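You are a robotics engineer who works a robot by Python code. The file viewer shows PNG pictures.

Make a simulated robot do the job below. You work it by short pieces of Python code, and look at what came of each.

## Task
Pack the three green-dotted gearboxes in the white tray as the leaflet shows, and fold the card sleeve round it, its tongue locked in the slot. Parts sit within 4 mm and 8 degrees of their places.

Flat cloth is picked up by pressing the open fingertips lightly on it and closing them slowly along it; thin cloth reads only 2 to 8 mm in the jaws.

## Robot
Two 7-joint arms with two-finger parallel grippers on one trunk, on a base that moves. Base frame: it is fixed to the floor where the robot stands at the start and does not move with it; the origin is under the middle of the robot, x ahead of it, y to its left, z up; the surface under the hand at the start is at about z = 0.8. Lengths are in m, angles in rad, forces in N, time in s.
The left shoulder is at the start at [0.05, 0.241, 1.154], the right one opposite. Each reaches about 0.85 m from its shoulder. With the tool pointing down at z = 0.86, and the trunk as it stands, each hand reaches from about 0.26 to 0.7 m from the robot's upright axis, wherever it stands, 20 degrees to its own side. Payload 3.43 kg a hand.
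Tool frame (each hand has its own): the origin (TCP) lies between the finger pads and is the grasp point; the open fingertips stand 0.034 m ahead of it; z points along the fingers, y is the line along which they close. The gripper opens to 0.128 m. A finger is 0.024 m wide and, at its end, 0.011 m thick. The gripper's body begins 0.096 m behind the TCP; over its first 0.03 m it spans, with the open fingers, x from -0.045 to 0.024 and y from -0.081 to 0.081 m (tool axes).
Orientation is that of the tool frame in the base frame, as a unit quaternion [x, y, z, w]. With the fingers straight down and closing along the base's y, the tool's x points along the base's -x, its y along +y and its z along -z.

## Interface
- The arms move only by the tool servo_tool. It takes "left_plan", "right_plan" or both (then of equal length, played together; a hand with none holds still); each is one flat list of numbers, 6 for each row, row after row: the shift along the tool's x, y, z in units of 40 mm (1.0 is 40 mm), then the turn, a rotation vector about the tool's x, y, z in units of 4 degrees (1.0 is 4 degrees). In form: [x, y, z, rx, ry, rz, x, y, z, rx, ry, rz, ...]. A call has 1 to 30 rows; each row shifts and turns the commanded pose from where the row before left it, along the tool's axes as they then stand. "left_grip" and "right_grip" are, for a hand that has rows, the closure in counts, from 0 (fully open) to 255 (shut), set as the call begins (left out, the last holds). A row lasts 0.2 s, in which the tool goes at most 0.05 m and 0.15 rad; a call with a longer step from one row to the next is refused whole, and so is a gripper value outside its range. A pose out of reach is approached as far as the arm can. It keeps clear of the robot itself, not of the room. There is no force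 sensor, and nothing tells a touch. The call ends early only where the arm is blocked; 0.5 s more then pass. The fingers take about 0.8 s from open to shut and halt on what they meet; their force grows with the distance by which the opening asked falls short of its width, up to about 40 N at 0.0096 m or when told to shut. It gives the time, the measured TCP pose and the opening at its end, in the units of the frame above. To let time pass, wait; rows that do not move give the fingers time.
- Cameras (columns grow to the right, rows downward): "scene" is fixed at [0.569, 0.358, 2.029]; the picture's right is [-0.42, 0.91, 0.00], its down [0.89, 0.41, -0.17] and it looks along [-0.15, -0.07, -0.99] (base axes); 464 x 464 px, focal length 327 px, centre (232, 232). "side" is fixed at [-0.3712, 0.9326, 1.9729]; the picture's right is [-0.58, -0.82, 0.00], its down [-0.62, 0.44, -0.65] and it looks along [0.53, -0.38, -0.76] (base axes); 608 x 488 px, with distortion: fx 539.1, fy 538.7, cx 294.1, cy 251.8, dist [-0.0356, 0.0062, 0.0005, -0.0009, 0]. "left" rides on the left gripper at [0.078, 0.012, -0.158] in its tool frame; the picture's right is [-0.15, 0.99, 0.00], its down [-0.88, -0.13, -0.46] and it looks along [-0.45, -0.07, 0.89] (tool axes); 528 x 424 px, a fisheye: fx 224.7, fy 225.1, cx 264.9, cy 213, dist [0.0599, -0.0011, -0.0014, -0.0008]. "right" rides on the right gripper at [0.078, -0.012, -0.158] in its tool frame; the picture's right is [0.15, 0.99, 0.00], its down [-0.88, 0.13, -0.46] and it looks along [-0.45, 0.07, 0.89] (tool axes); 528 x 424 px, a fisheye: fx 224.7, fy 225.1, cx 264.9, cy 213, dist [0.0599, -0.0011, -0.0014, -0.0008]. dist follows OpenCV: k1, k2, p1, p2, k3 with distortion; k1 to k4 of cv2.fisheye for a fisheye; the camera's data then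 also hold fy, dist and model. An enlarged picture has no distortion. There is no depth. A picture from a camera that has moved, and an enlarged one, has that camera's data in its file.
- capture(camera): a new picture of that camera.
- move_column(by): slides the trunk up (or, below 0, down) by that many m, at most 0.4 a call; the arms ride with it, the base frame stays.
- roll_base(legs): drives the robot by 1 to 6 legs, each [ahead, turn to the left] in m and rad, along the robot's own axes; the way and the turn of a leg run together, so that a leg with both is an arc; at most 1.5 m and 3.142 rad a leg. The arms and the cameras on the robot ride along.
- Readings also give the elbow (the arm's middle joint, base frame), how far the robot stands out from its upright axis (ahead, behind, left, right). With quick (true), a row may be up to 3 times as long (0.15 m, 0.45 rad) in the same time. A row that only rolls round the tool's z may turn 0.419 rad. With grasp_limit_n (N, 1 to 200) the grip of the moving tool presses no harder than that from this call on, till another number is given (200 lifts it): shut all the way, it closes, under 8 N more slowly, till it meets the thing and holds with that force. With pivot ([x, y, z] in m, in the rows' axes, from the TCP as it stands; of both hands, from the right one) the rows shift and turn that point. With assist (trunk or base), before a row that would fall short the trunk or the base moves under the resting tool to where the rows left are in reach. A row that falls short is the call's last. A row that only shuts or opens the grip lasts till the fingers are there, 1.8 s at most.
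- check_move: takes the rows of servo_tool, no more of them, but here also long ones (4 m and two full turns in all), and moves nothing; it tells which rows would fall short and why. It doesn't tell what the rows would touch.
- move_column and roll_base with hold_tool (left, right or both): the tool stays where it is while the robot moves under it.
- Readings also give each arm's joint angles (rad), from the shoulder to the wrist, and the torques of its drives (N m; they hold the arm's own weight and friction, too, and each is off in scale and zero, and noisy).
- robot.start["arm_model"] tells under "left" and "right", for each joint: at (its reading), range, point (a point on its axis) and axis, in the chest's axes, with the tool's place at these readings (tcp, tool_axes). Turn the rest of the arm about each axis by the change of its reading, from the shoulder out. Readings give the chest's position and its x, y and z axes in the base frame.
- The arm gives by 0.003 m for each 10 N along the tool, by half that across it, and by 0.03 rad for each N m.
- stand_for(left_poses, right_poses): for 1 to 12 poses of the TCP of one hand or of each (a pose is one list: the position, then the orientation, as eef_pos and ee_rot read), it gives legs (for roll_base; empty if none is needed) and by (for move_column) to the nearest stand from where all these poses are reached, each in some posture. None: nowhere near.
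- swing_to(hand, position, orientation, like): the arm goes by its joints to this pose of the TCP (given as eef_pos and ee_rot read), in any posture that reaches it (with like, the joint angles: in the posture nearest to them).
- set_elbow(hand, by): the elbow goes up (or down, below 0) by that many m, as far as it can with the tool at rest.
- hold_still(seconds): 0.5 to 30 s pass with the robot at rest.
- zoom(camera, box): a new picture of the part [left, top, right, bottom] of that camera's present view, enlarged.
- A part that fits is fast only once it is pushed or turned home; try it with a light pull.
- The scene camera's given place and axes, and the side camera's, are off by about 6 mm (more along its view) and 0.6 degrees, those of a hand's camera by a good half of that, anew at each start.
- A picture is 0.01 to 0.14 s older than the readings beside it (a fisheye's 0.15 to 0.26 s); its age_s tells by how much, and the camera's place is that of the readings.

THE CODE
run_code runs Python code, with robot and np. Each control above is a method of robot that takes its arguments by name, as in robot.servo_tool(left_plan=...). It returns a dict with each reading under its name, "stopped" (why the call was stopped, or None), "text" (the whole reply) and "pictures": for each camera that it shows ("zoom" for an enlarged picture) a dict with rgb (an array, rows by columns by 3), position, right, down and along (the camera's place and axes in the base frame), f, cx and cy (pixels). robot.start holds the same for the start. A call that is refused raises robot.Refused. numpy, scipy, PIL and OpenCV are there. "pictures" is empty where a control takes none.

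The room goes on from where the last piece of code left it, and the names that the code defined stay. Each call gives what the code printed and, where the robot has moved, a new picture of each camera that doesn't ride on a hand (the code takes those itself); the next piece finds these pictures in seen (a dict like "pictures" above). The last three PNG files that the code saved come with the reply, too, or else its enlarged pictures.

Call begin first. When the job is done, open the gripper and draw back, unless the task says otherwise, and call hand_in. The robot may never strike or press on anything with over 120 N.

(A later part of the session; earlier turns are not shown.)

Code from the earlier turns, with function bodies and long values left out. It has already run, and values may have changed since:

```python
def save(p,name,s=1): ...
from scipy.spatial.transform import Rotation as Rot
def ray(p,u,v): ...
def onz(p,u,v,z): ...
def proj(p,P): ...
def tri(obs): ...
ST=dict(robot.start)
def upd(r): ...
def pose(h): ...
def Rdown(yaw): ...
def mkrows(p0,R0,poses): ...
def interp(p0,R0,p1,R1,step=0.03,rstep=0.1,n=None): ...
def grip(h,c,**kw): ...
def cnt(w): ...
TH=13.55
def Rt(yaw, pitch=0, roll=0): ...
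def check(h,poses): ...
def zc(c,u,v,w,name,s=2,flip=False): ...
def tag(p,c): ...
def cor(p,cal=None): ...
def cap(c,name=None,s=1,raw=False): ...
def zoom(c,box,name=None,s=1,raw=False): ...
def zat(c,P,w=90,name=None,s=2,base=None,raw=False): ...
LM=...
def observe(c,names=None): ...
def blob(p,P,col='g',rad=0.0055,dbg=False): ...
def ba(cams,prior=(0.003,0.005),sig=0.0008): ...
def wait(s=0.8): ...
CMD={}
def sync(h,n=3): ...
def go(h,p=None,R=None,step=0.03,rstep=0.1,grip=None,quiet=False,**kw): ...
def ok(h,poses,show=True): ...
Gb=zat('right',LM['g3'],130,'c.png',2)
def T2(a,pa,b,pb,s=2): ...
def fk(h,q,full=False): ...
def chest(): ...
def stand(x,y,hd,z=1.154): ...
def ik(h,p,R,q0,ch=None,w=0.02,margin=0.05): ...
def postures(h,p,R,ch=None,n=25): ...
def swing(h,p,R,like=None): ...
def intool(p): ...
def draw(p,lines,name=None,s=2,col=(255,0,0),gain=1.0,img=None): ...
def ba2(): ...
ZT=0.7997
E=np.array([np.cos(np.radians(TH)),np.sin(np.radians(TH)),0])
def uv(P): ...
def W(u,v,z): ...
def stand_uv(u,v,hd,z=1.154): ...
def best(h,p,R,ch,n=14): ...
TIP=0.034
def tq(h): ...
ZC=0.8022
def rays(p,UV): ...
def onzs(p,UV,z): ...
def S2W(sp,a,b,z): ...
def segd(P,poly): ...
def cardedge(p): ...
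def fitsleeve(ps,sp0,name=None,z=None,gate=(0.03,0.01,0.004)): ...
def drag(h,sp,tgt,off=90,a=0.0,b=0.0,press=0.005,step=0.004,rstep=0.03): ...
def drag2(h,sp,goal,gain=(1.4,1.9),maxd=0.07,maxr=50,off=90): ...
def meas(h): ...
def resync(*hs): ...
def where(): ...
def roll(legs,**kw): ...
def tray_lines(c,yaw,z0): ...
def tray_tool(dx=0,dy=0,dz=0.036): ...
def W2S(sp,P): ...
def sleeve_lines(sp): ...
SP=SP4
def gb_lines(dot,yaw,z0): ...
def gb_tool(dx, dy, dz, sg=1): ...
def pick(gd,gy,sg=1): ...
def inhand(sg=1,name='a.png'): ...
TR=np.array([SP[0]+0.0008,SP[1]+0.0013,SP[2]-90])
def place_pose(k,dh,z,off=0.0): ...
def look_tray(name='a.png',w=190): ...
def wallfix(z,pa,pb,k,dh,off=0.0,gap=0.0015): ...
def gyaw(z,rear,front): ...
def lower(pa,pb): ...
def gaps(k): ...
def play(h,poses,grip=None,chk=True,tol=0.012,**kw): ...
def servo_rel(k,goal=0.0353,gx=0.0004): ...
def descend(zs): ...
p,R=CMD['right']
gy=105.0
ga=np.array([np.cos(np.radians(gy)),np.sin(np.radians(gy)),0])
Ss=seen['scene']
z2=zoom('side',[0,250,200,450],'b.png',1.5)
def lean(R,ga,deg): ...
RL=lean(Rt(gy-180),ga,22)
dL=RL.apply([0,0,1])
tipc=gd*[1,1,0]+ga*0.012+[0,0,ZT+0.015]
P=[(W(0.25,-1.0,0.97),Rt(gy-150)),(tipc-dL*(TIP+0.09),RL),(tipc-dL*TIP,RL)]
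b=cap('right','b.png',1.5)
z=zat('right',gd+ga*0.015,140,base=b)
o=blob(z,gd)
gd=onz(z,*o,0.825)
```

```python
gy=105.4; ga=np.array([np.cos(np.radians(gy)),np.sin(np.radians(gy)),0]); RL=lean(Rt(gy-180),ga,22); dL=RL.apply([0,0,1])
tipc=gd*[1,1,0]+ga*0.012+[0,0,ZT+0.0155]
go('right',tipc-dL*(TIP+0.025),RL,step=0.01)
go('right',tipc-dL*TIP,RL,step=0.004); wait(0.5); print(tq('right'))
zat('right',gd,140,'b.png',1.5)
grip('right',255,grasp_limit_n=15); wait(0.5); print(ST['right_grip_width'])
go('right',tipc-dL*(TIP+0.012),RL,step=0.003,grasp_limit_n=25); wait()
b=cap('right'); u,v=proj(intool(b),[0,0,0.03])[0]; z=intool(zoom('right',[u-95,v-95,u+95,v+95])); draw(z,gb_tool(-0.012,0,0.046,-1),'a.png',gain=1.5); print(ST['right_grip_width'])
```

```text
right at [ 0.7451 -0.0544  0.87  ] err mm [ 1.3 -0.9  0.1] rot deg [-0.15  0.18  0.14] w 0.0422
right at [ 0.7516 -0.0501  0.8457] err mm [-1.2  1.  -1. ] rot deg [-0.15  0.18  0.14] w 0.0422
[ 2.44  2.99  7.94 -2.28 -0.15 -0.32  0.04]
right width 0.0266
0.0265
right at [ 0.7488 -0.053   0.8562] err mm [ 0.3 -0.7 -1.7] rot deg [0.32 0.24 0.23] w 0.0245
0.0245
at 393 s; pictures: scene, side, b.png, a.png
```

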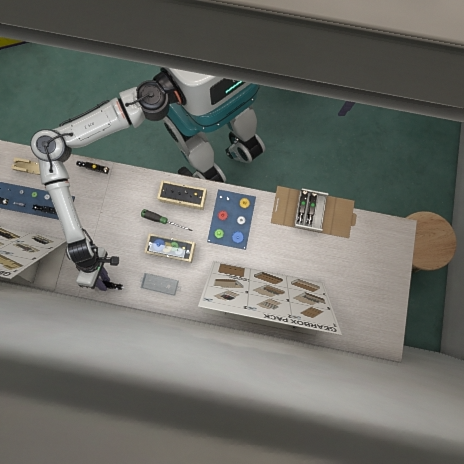

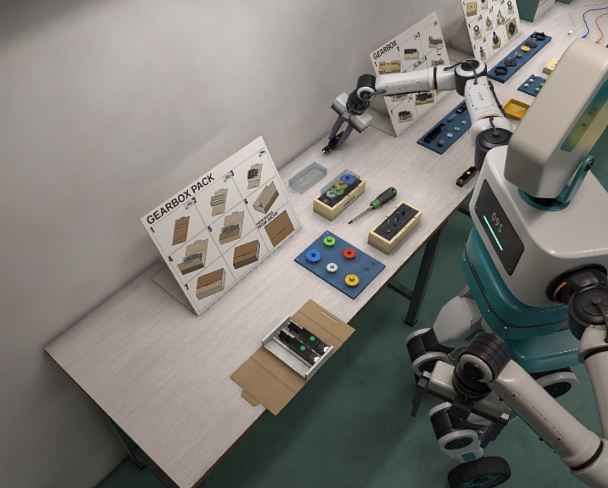

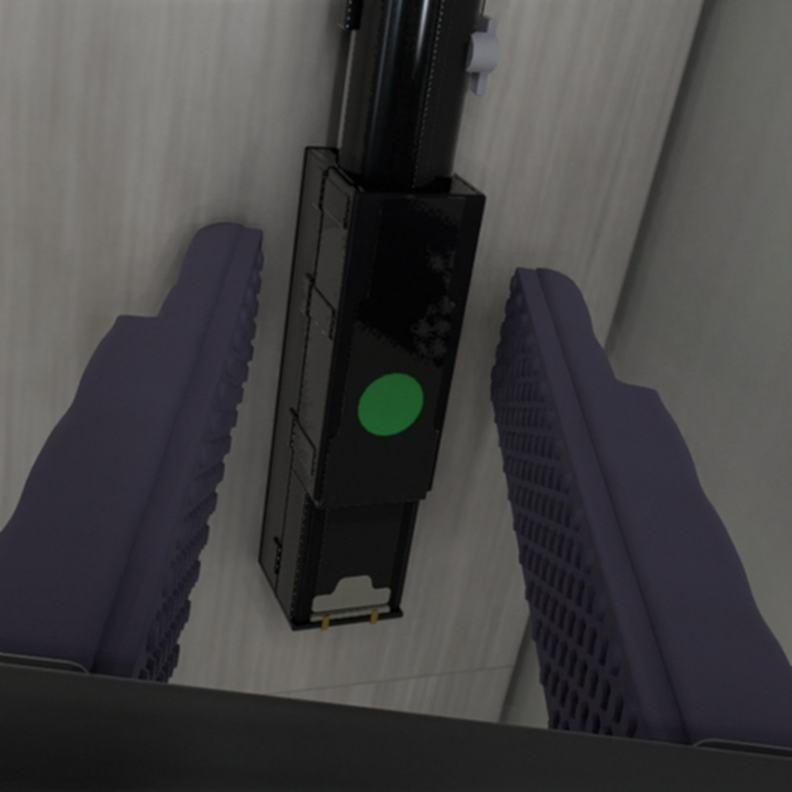

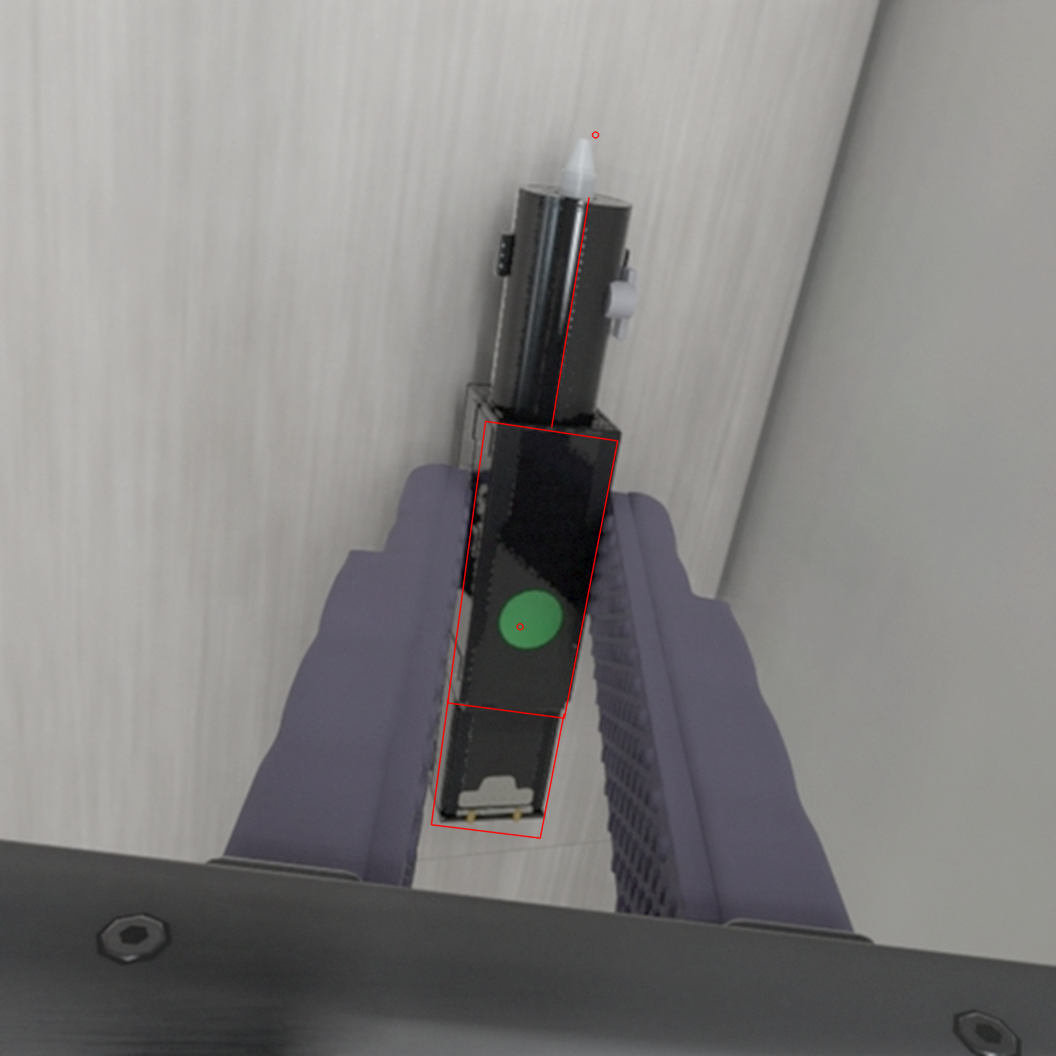

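```python
tip2=tipc-E*0.09
go('right',tip2-dL*(TIP+0.012),RL,step=0.008); print(ST['right_grip_width'])
go('right',tip2-dL*(TIP+0.0005),RL,step=0.002); wait(0.5); print(tq('right'))
grip('right',cnt(0.044)); wait(0.5)
go('right',tip2-dL*(TIP+0.06),RL,step=0.008)
gd=gd-E*0.09
go('right',gd*[1,1,0]+ga*0.012+[0,0,0.90]-E*0.02,Rt(gy-180)); wait()
z=zat('right',gd+ga*0.015,140); o=blob(z,gd); print(o,(onz(z,*o,0.825)-gd)*1e3); gd=onz(z,*o,0.825)
draw(z,gb_lines(gd,gy,ZT),'a.png',gain=1.6);
```

```text
right at [ 0.6608 -0.0737  0.8567] err mm [-0.2 -0.4 -1.2] rot deg [0.32 0.24 0.23] w 0.0245
0.0245
right at [ 0.665  -0.0731  0.8485] err mm [-0.1 -0.9  1.3] rot deg [0.03 0.04 0.17] w 0.0243
[-1.04  2.87  5.45 -2.1  -0.08 -0.06  0.04]
right width 0.0447
right at [ 0.6424 -0.0795  0.9009] err mm [-1.2 -1.4 -1.5] rot deg [ 0.14 -0.04  0.11] w 0.0447
right at [ 0.657  -0.0742  0.8984] err mm [-1.2 -0.7 -1.6] rot deg [0.3  0.2  0.13] w 0.0447
(np.float64(241.07844080846968), np.float64(325.33926852743025)) [-0.9772 -0.8617  0.    ]
at 403 s; pictures: scene, side, a.png
```

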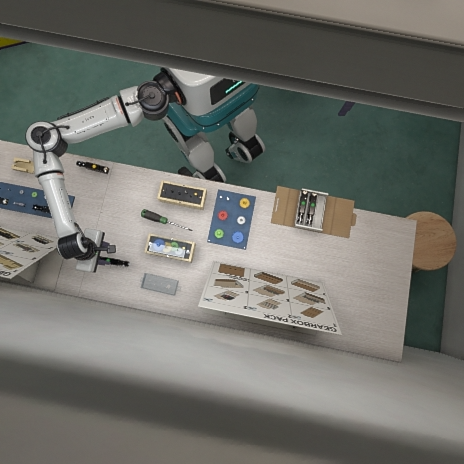

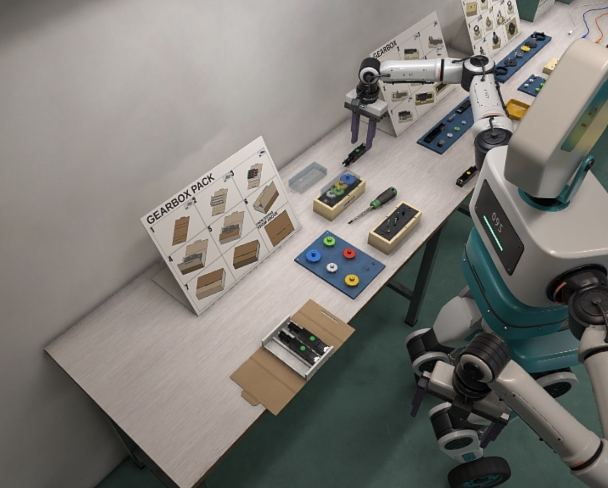

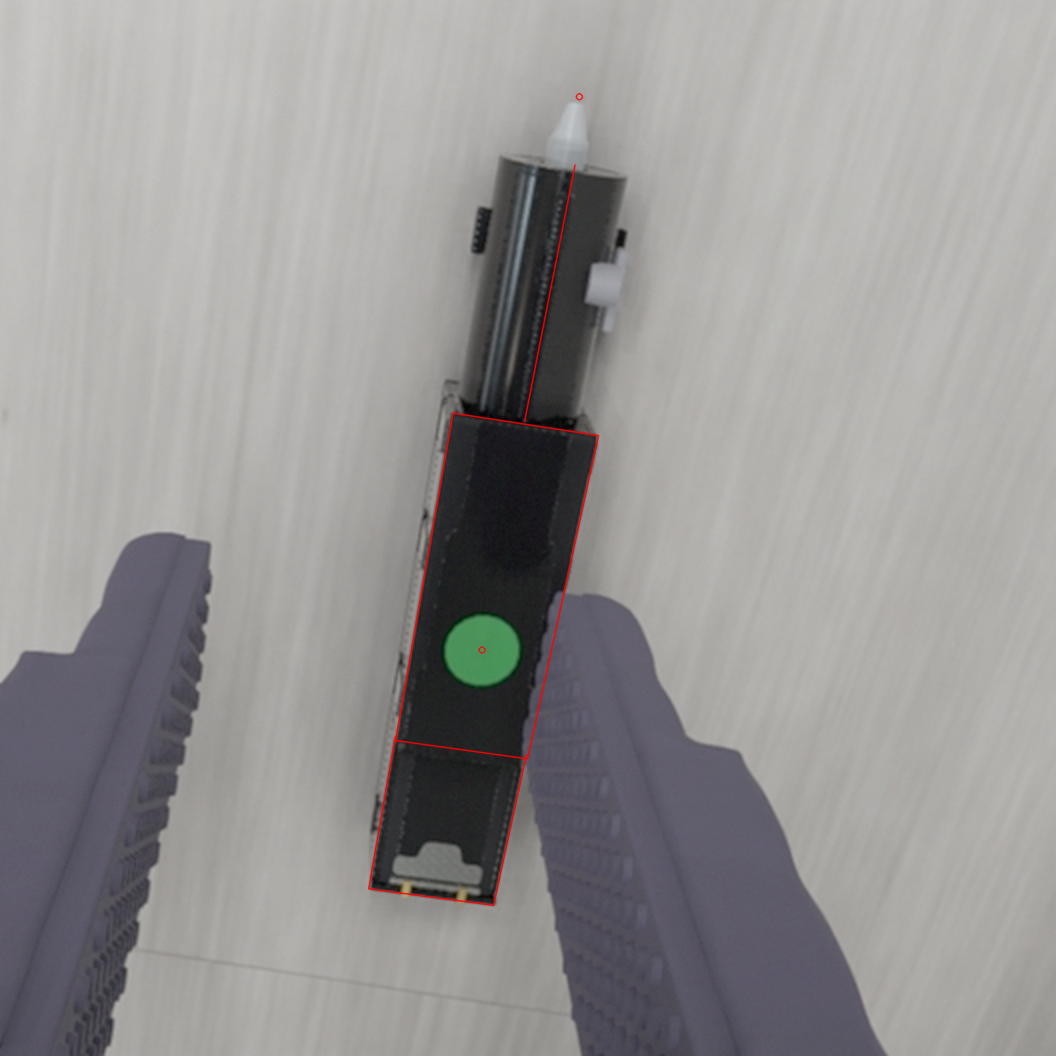

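```python
Pq=W(0.28,-1.09,0.93)
go('right',Pq,Rt(gy-180),quiet=True); go('right',Pq,Rt(gy-270),quiet=True); go('right',Pq,Rt(gy-360))
go('right',gd*[1,1,0]+ga*0.012+[0,0,0.89],Rt(gy)); wait()
z=zat('right',gd+ga*0.015,150); o=blob(z,gd); print(o,(onz(z,*o,0.825)-gd)*1e3); gd=onz(z,*o,0.825)
pick(gd,gy); dh=inhand(name='b.png')
Pq=W(0.22,-1.05,0.95)
go('right',Pq,Rt(gy),step=0.02,quiet=True)
for yw in(-190,-120,-50,-5): go('right',Pq,Rt(yw),rstep=0.12,quiet=True)
go('right',W(0.10,-0.72,0.96),Rt(TH-10),step=0.025,quiet=True)
roll([[0,20]])
K,OFF=1,0.0015
p,R=place_pose(K,dh,0.93,OFF); go('right',p,R,step=0.02,quiet=True)
p,R=place_pose(K,dh,0.885,OFF); go('right',p,R,step=0.01); wait()
print((inhand(name='b.png')-dh)*1e3)
Tz=look_tray(w=230)
```

```text
right at [ 0.5745 -0.0895  0.9303] err mm [ 0.1 -0.4  0.3] rot deg [ 0.02 -0.16 -0.03] w 0.0447
right at [ 0.6766 -0.0697  0.8883] err mm [-0.  -0.1 -1.7] rot deg [0.23 0.11 0.13] w 0.0447
(np.float64(271.94198895027625), np.float64(231.17955801104972)) [0.226  0.0081 0.    ]
right at [ 0.6773 -0.0695  0.8463] err mm [ 0.5  0.1 -1.2] rot deg [0.32 0.04 0.04] w 0.0447
right width 0.0219
right at [ 0.6759 -0.0713  0.9172] err mm [-0.9 -1.7 -2.8] rot deg [0.32 0.04 0.04] w 0.0219
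dot in tool [0.0115 0.     0.0228]
robot uv [-0.3043 -0.8576  1.1532] heading 69.25 stands out [0.436, 0.28, 0.608, 0.55]
right at [0.1752 0.5563 0.8847] err mm [ 0.8  0.5 -0.3] rot deg [ 0.1   0.13 -0.04] w 0.0219
dot in tool [0.0115 0.0001 0.0228]
[0.003  0.1025 0.    ]
at 443 s; pictures: scene, side, b.png, a.png
```

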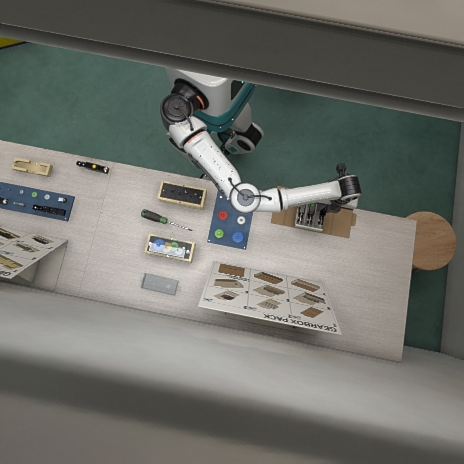

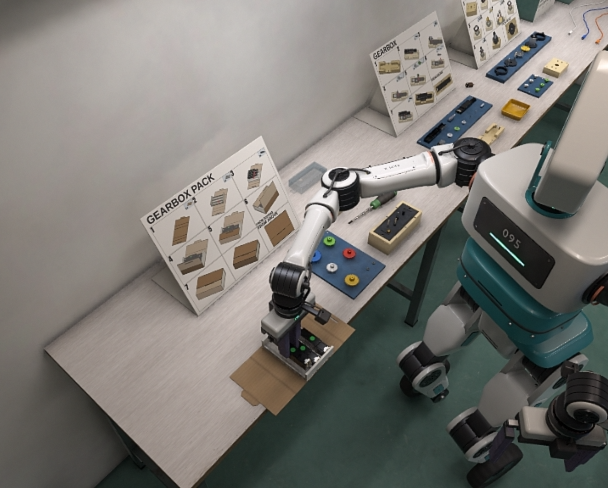

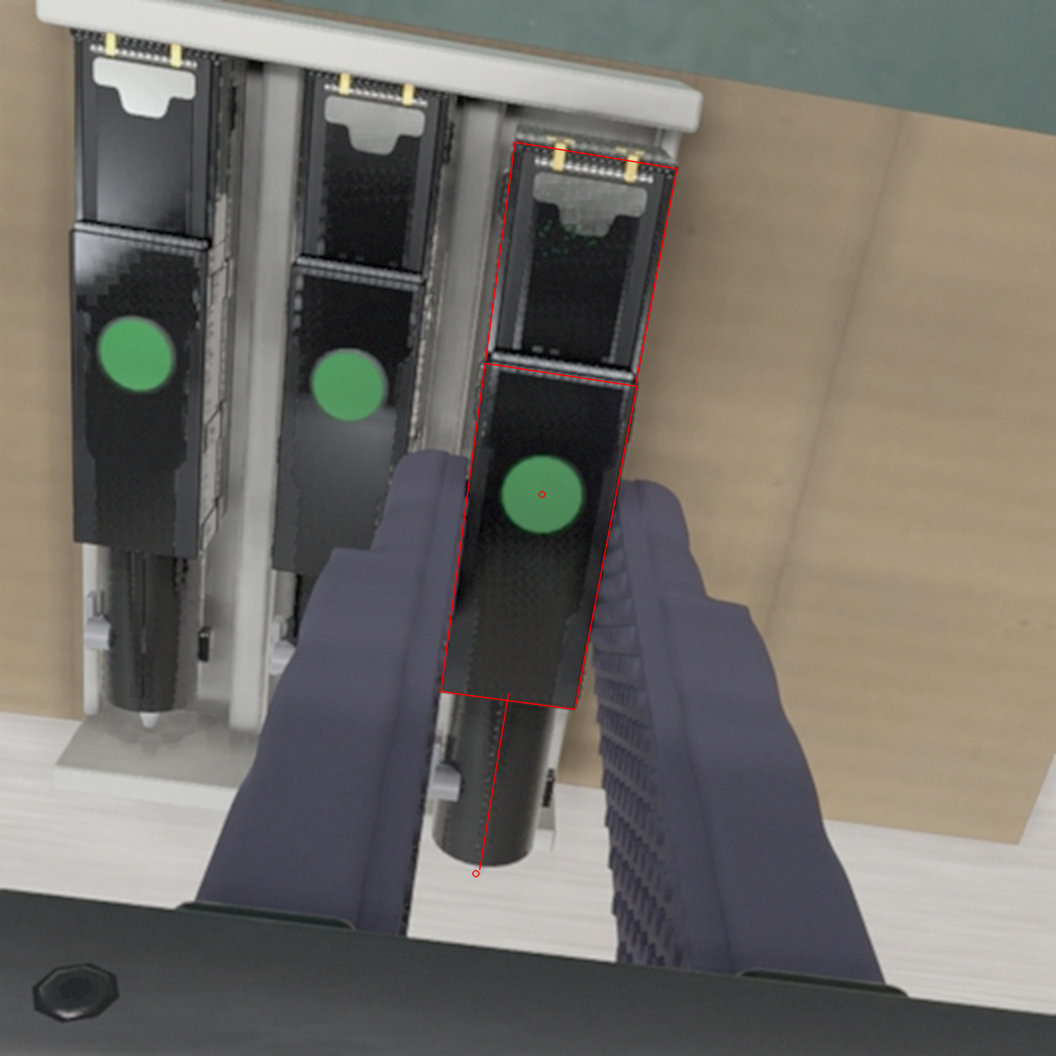

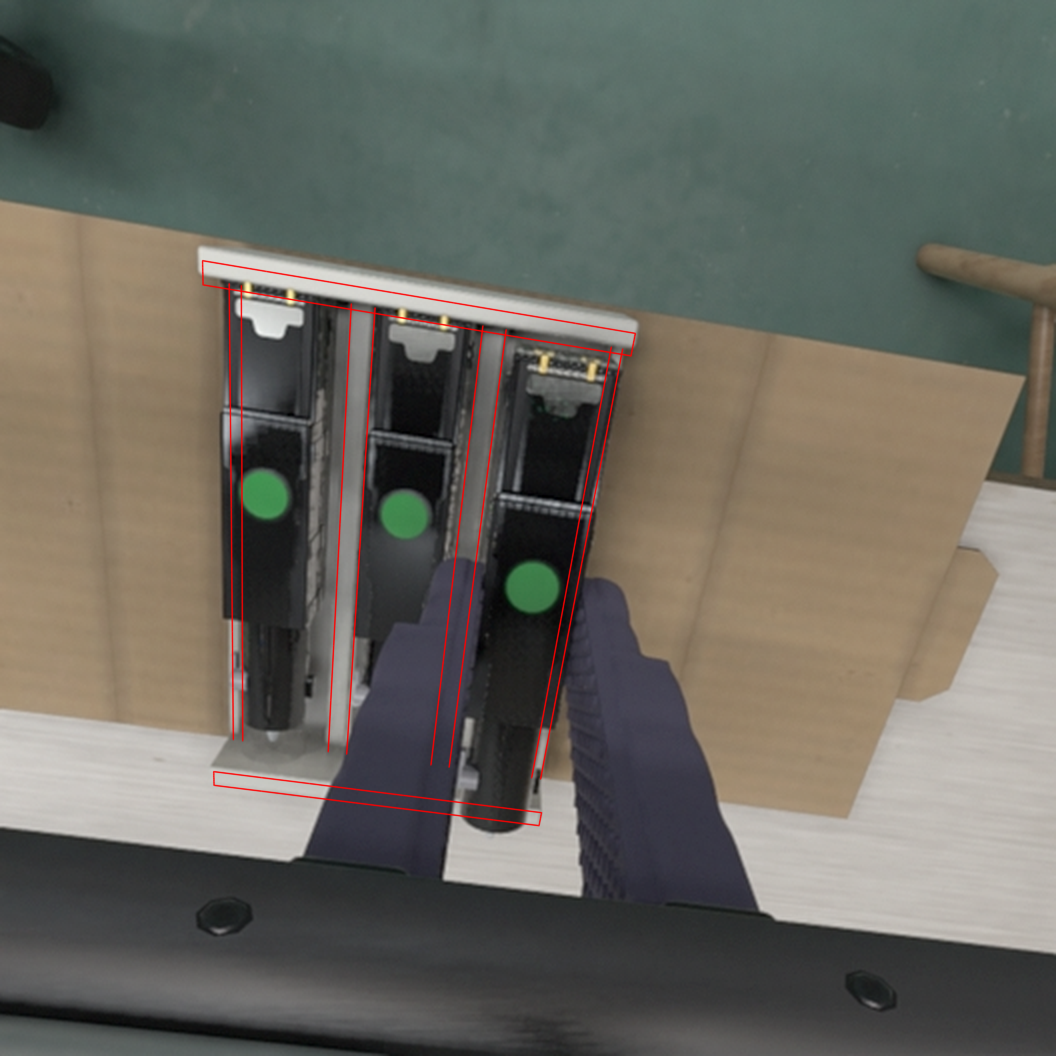

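```python
z=servo_rel(K,0.035)
g=descend([0.878,0.873,0.869]); z=servo_rel(K,0.035); draw(z,[],'a.png',gain=1.4);
```

```text
neighbour dot rel. mm [  2.9635 -34.1199]
neighbour dot rel. mm [  0.7389 -34.8122]
0.878 0.8781 [16.34 -1.1   7.23 -0.37  0.16 -0.05  0.07]
0.873 0.8739 [16.17 -0.41  7.18 -0.49  0.06 -0.03  0.09]
0.869 0.8696 [15.78 -0.79  7.09 -0.43  0.09 -0.03  0.04]
neighbour dot rel. mm [  1.227  -34.6387]
neighbour dot rel. mm [  1.3385 -34.6513]
neighbour dot rel. mm [  0.545  -35.2753]
at 451 s; pictures: scene, side, a.png
```

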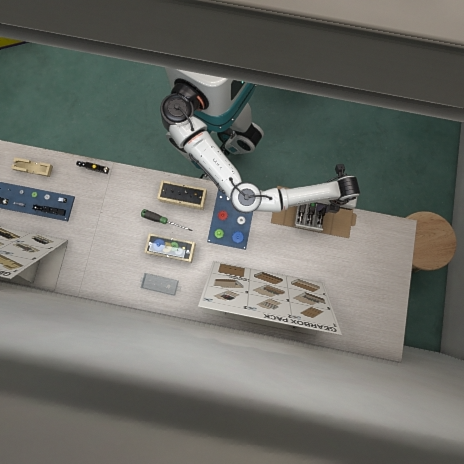

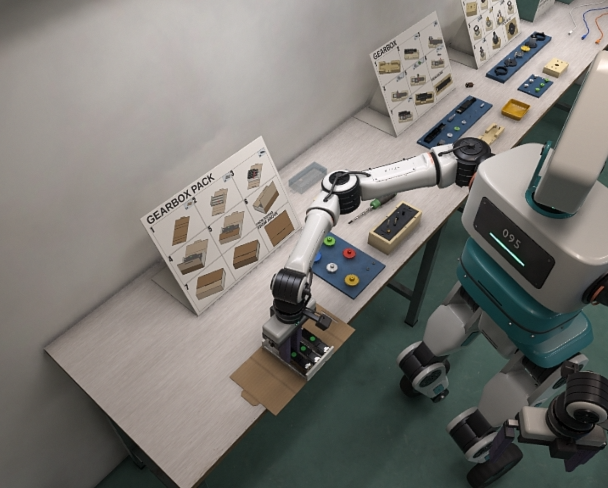

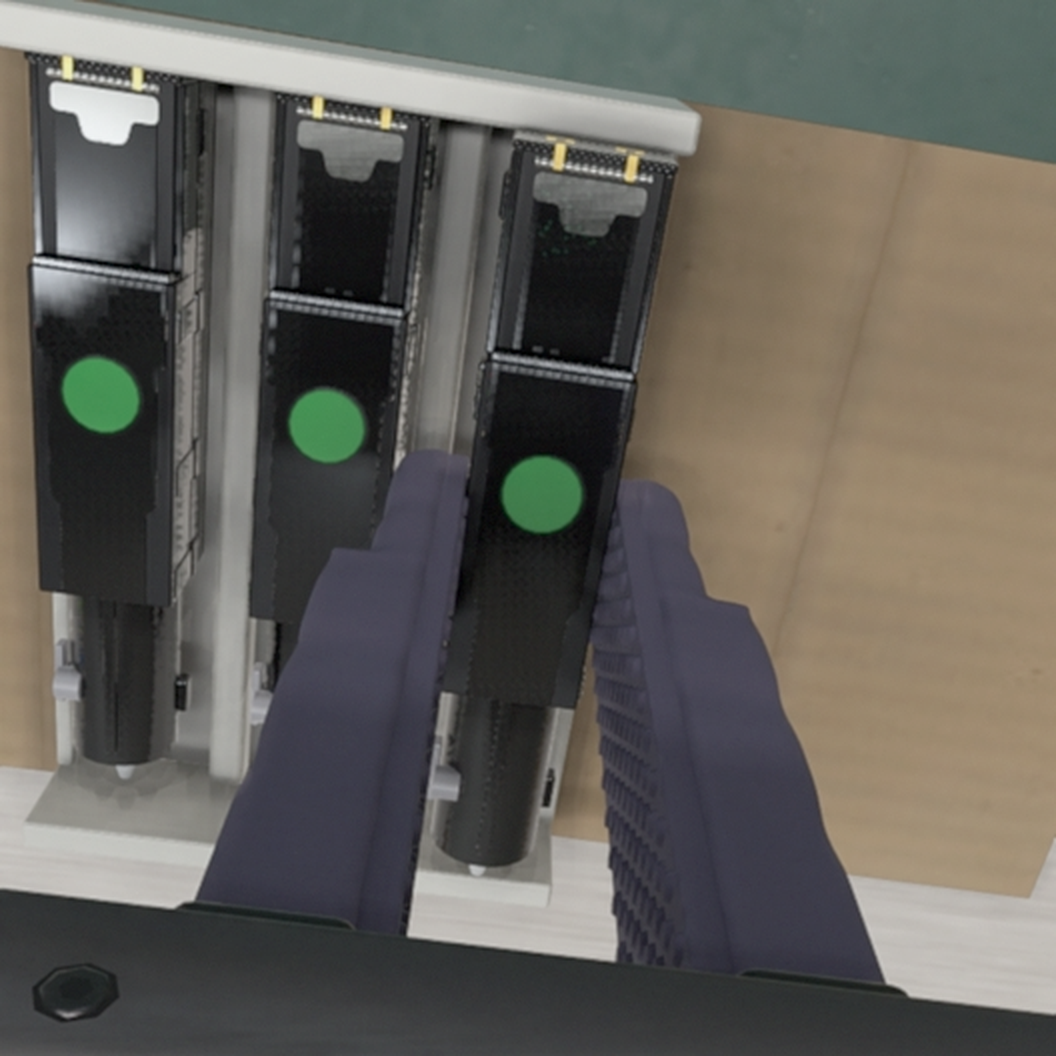

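```python
zt=0.8695-ZC-0.030
c1=onz(z,696/2,155/2,zt)-dh; c2=onz(z,550/2,884/2,zt)-dh; print('corners',c1,c2)
g=descend([0.865,0.862,0.859,0.856,0.854,0.852])
d2=inhand(name='b.png'); print((d2-dh)*1e3); gaps(K)
zat('side',W(TR[0],TR[1],0.82),80,'a.png',1.5);
```

```text
corners [0.05   0.0152 0.0145] [-0.0839  0.0147  0.0145]
0.865 0.866 [15.53 -0.28  7.26 -0.35  0.03 -0.03  0.07]
0.862 0.8619 [15.81 -0.92  7.1  -0.11  0.1   0.01  0.05]
0.859 0.8599 [15.55 -0.72  7.12  0.11  0.06 -0.06  0.04]
0.856 0.8593 [12.56 -0.98  5.88 -0.03  0.44 -0.21  0.06]
blocked
dot in tool [0.0115 0.0001 0.0228]
[-0.0149  0.0978  0.    ]
neighbour dot rel. mm [  1.4483 -35.1959]
at 456 s; pictures: scene, side, b.png, a.png
```

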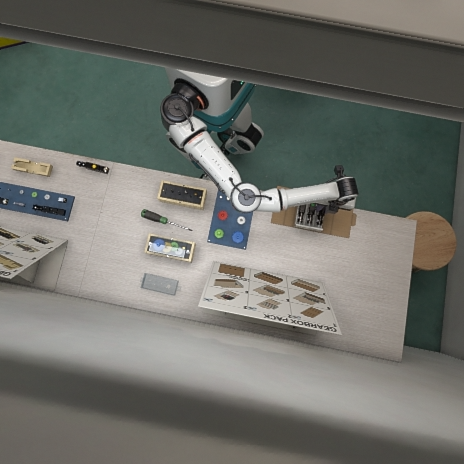

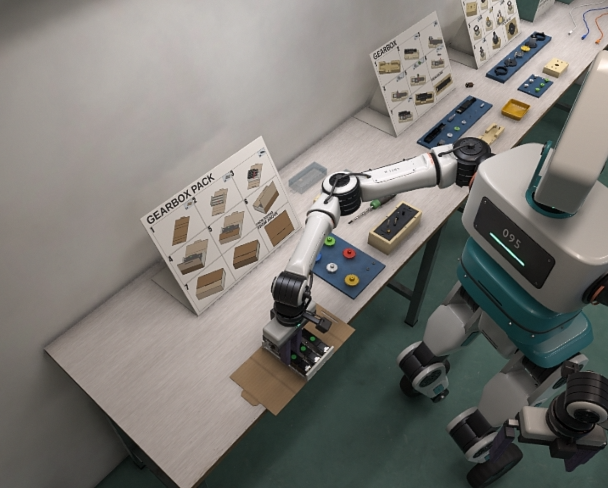

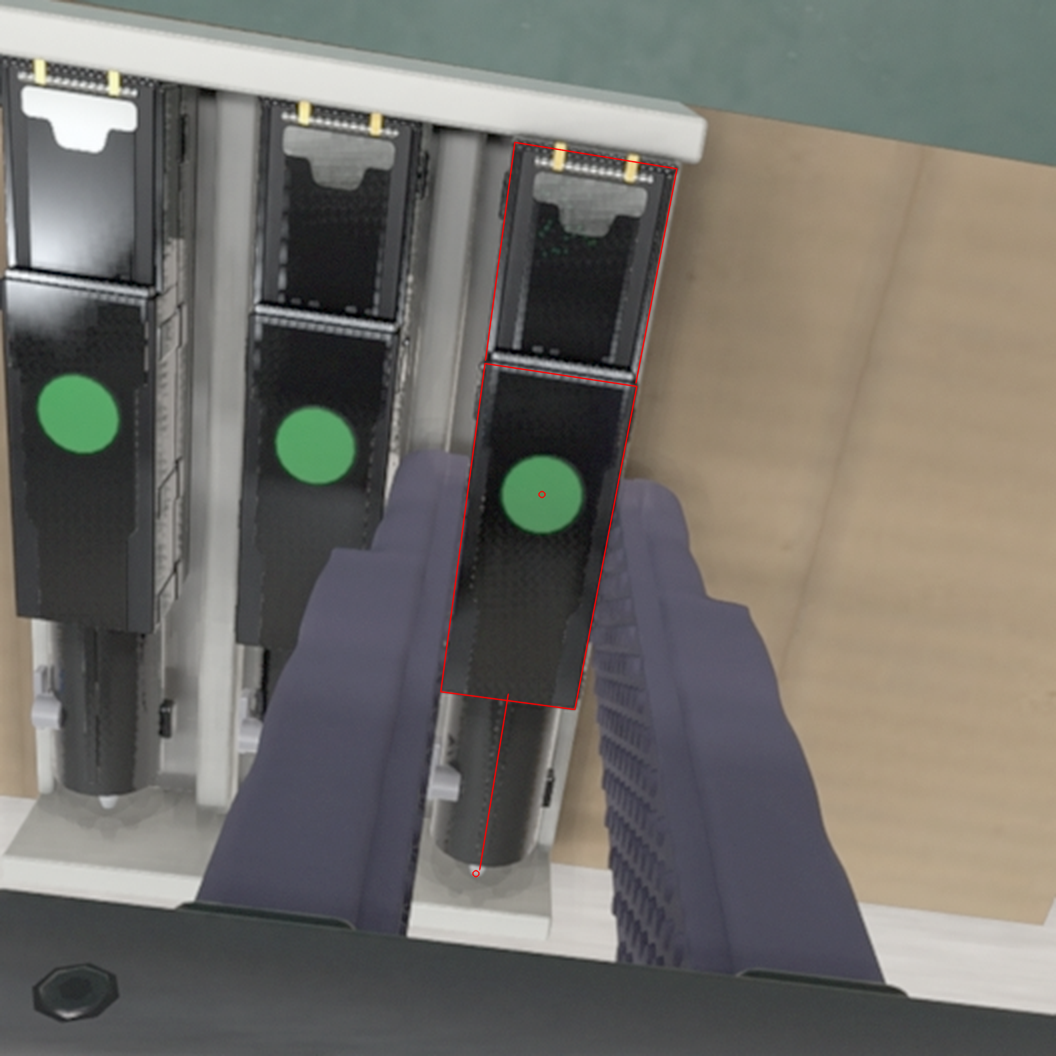

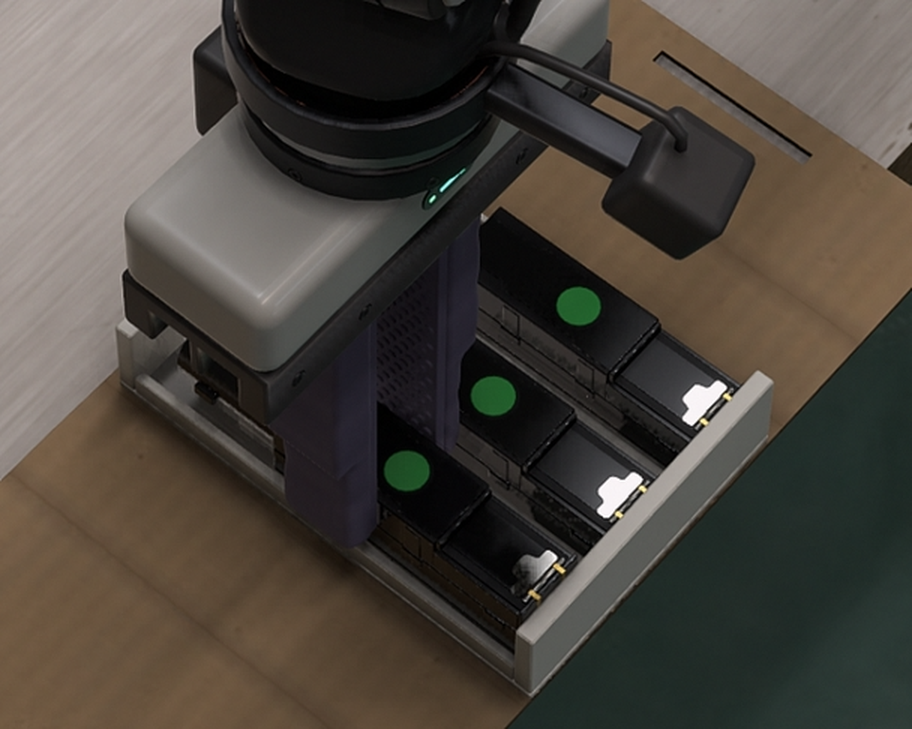

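```python
p,R=CMD['right']
go('right',p*[1,1,0]+[0,0,0.861],step=0.002); wait(0.5)
go('right',p*[1,1,0]+[0,0,0.861]+R.apply([0,-0.0018,0]),step=0.001); wait(); gaps(K)
g=descend([0.858,0.856,0.854,0.852,0.851])
d2=inhand(name='b.png'); print((d2-dh)*1e3); gaps(K)
zat('side',W(TR[0],TR[1],0.82),80,'a.png',1.5);
```

```text
right at [0.17   0.5568 0.8612] err mm [-0.8  0.4  0.2] rot deg [ 0.21  0.14 -0.04] w 0.0219
right at [0.1708 0.5561 0.8622] err mm [-0.4  1.5  1.2] rot deg [ 0.21  0.14 -0.04] w 0.0219
neighbour dot rel. mm [  1.4209 -33.8283]
0.858 0.8584 [15.73 -0.49  7.21  0.13  0.15 -0.05  0.1 ]
0.856 0.8571 [15.81 -1.05  7.32 -0.08  0.15 -0.04  0.07]
0.854 0.8553 [15.55 -0.99  7.17 -0.09  0.13 -0.04  0.05]
0.852 0.8528 [15.58 -0.45  7.32  0.13  0.09 -0.05  0.04]
0.851 0.8517 [15.77 -1.3   7.14 -0.15  0.1  -0.07 -0.02]
dot in tool [0.0114 0.0001 0.0228]
[-0.0388  0.0941  0.    ]
neighbour dot rel. mm [  1.0844 -34.013 ]
at 464 s; pictures: scene, side, b.png, a.png
```

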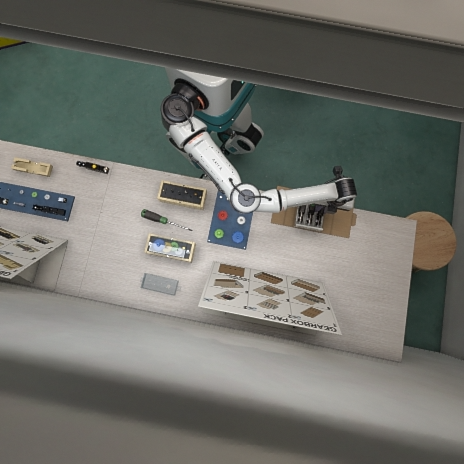

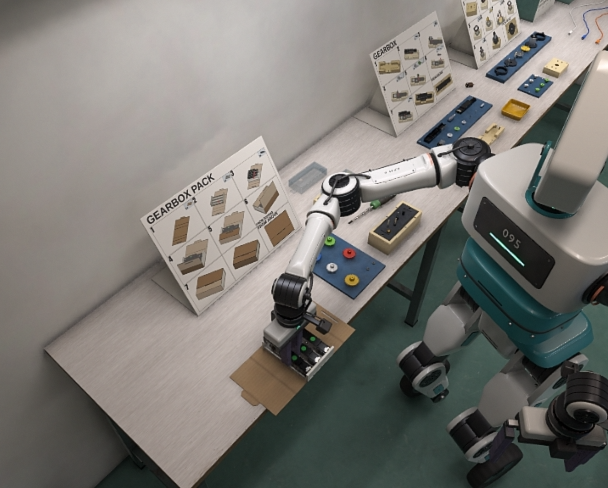

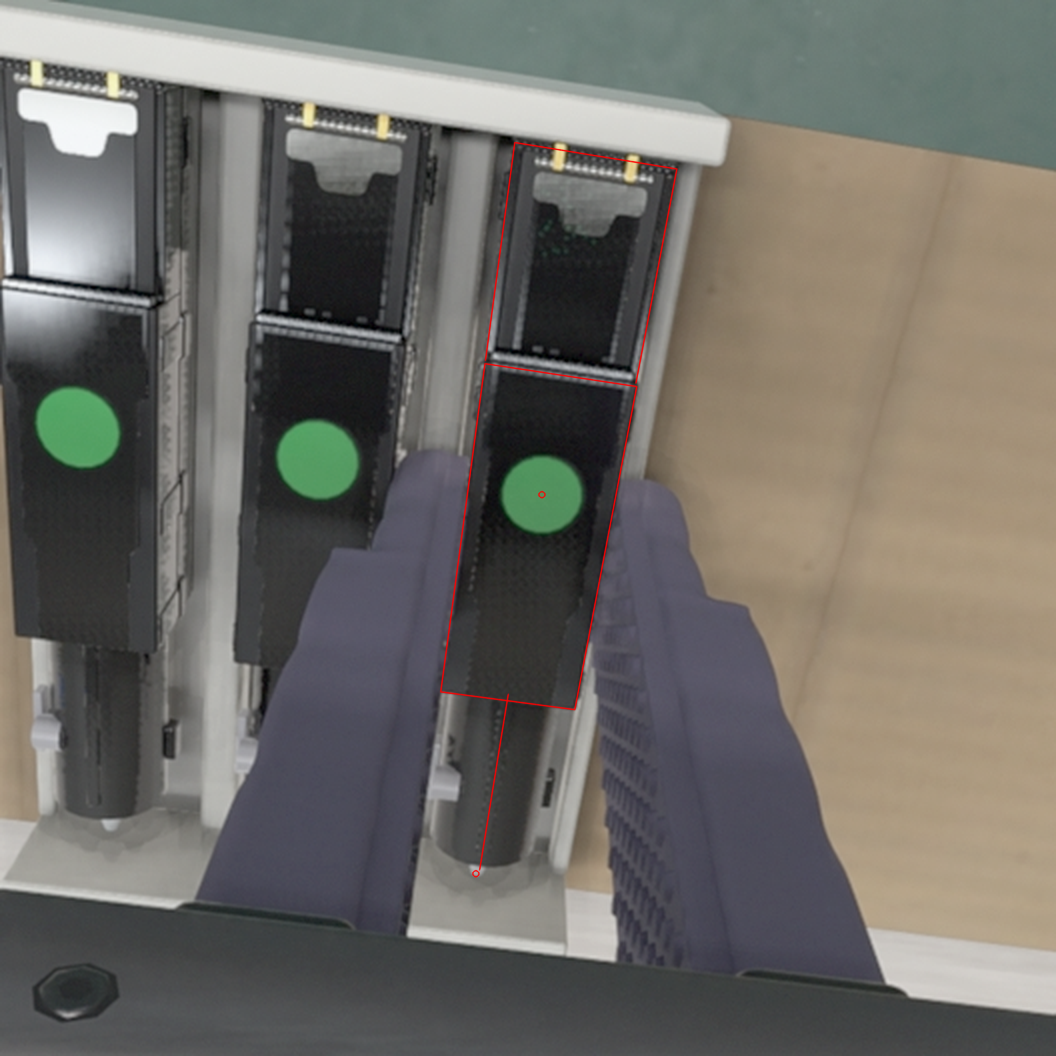

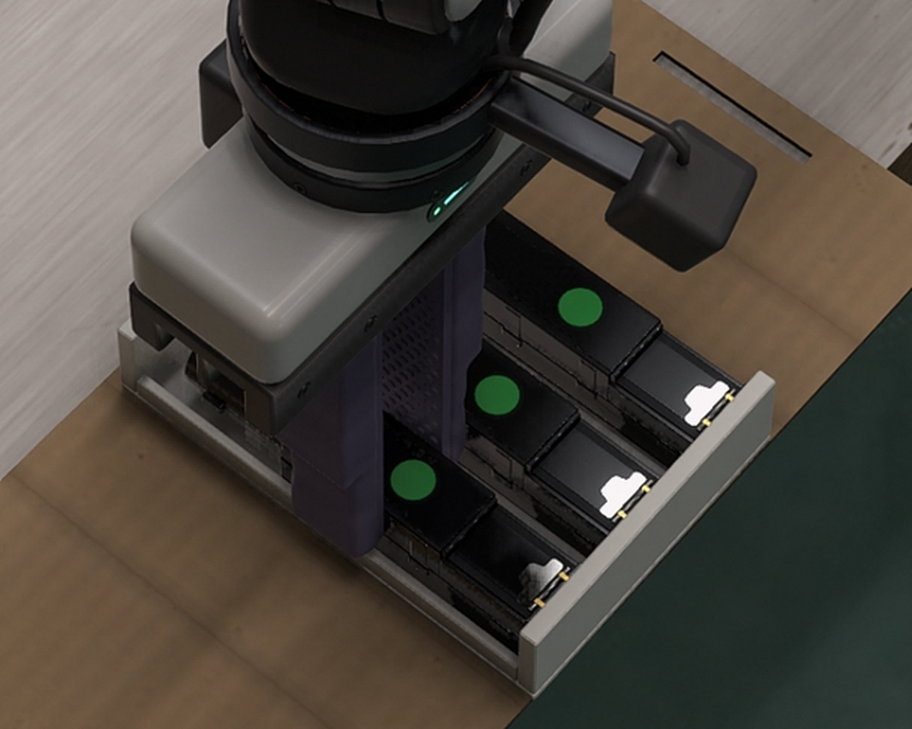

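```python
p,R=CMD['right']
grip('right',cnt(0.0252)); wait(0.5); print(ST['right_grip_width'])
go('right',p*[1,1,0]+[0,0,0.87],step=0.003,quiet=True)
go('right',W(TR[0]+0.0,TR[1],0.915),step=0.015,grip=0); wait()
b=cap('right'); SP=fitsleeve([b],SP,gate=(0.006,0.003))
def dots(z,guess,zz=None):
    zz=ZC+0.028 if zz is None else zz; out=[]
    for g in guess:
        o=blob(z,g); out.append(onz(z,*o,zz) if o is not None else np.full(3,np.nan))
    return np.array(out)
gs=[S2W(SP,k*0.0337,0.0168,ZC+0.028) for k in(-1,0,1)]
for i in range(3):
    z=zat('right',S2W(SP,0,0,ZC+0.01),190,base=b); d=dots(z,gs); print(ST['t'],np.array([W2S(SP,x)[:2]*1e3 for x in d]).round(2).tolist())
    if i<2: wait(15)
im=draw(z,sleeve_lines(SP)); draw(z,tray_lines(S2W(SP,0,0,0),TH+SP[2]-90,ZC),'a.png',col=(0,0,255),img=im)
zat('side',W(TR[0],TR[1],0.82),80,'b.png',1.5);
```

```text
right width 0.0249
0.0267
right at [0.188  0.523  0.9156] err mm [-0.1  0.   0.6] rot deg [ 0.48 -0.17 -0.04] w 0.1279
sleeve [ 0.0468 -0.4068 90.887 ] n 364 rms 1.3072684976849542
469.9 [[-34.86, 17.92], [-4.53, 19.48], [32.9, 18.93]]
484.9 [[-34.84, 17.91], [-4.53, 19.47], [32.92, 18.86]]
499.9 [[-34.88, 17.9], [-4.53, 19.46], [32.9, 18.86]]
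at 500 s; pictures: scene, side, a.png, b.png
```

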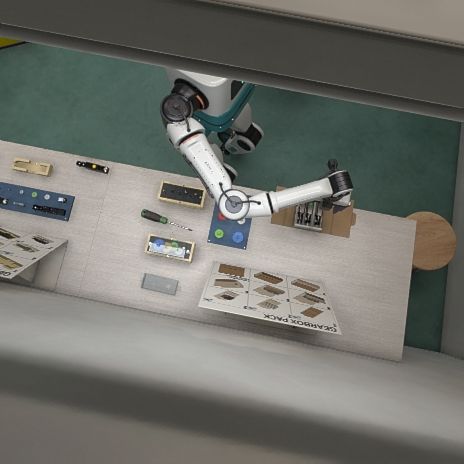

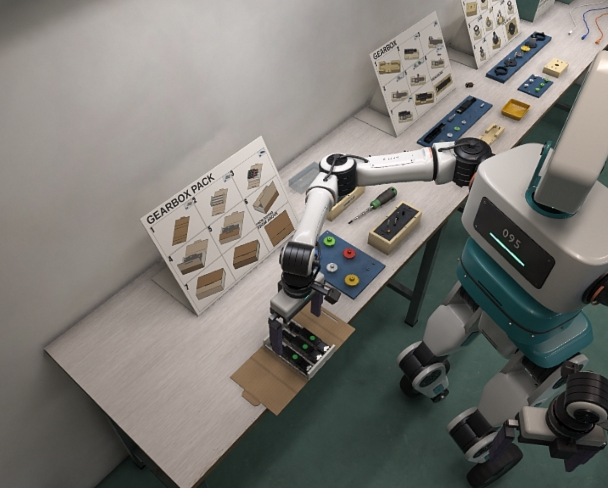

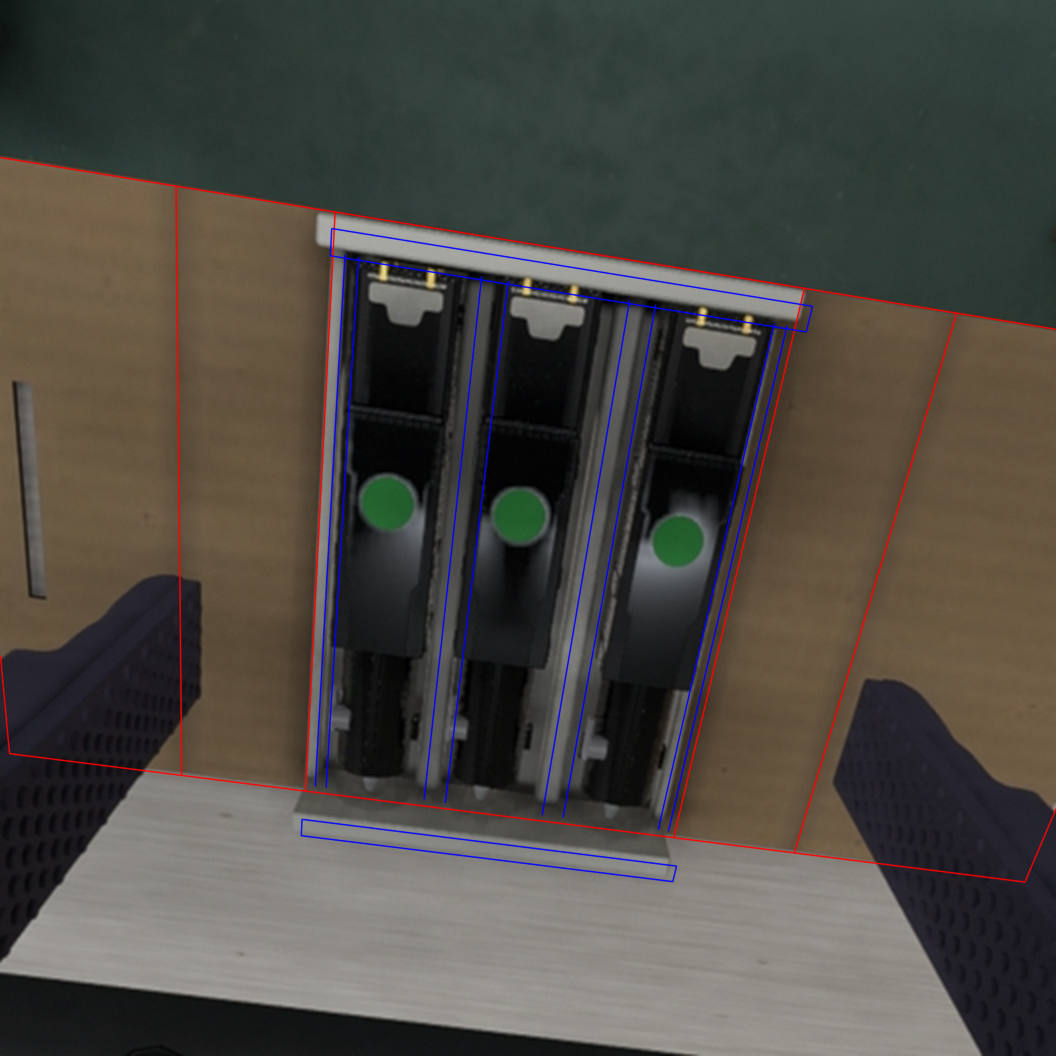

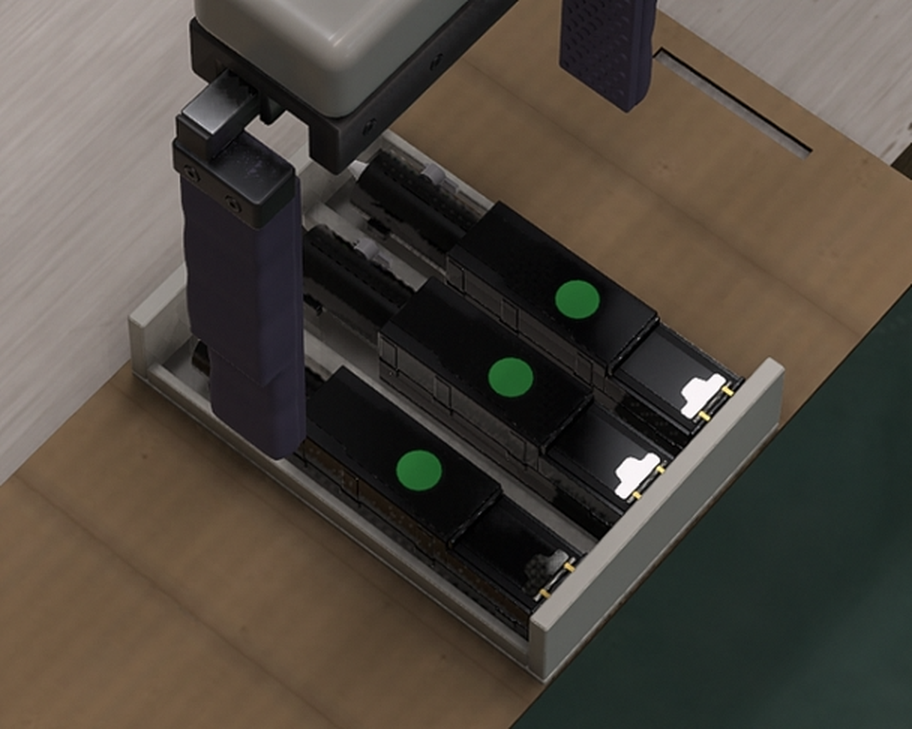

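```python
def survey(h='right',name='a.png',w=190):
    global SP
    b=cap(h); SP=fitsleeve([b],SP,gate=(0.006,0.003))
    gs=[S2W(SP,k*0.0337,0.0168,ZC+0.028) for k in(-1,0,1)]
    z=zat(h,S2W(SP,0,0,ZC+0.01),w,base=b); d=np.array([W2S(SP,x)[:2] for x in dots(z,gs)]); print('dots',(d*1e3).round(1).tolist())
    im=draw(z,sleeve_lines(SP),gain=1.3); draw(z,tray_lines(S2W(SP,0,0,0),TH+SP[2]-90,ZC),name,col=(0,0,255),img=im); return z,d
Rv=Rt(TH+SP[2]-90)
go('right',S2W(SP,-0.0055,0.0075,0.885),Rv,grip=255,grasp_limit_n=10,step=0.01); wait(1.0); print(ST['right_grip_width'])
go('right',S2W(SP,-0.0055,0.0075,0.867),step=0.004)
go('right',S2W(SP,-0.0055,0.0075,0.8625),step=0.001); wait(0.5); print(tq('right'))
go('right',S2W(SP,-0.0015,0.0075,0.8625),step=0.0005); wait(0.5)
go('right',S2W(SP,-0.0015,0.0075,0.875),step=0.002)
go('right',S2W(SP,0,0,0.915),step=0.015,grip=0,grasp_limit_n=20); wait(1.0)
z,d=survey()
```

```text
right at [0.183  0.5147 0.8851] err mm [1.3 1.4 0.1] rot deg [ 0.11  0.01 -0.19] w 0.1115
0.092
right at [0.1805 0.514  0.8676] err mm [-1.2  0.7  0.6] rot deg [-0.    0.   -0.19] w 0.0591
right at [0.181  0.5137 0.8654] err mm [-0.7  0.4  2.9] rot deg [ 0.11  0.01 -0.19] w 0.0259
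[12.31 -1.38  6.49 -0.61  0.12 -0.03  0.07]
right at [0.1821 0.5165 0.8641] err mm [ 1.4 -0.7  1.6] rot deg [-0.23 -0.03 -0.19] w 0.0001
right at [0.1813 0.5173 0.8755] err mm [0.6 0.1 0.5] rot deg [ 0.11  0.01 -0.07] w 0.0001
right at [0.185  0.522  0.9145] err mm [-2.6  1.5 -0.5] rot deg [-0.21 -0.14 -0.07] w 0.1278
sleeve [ 0.0471 -0.3973 90.8404] n 360 rms 1.3293039004091853
dots [[-27.6, 18.6], [2.8, 20.2], [40.4, 19.4]]
at 515 s; pictures: scene, side, a.png
```

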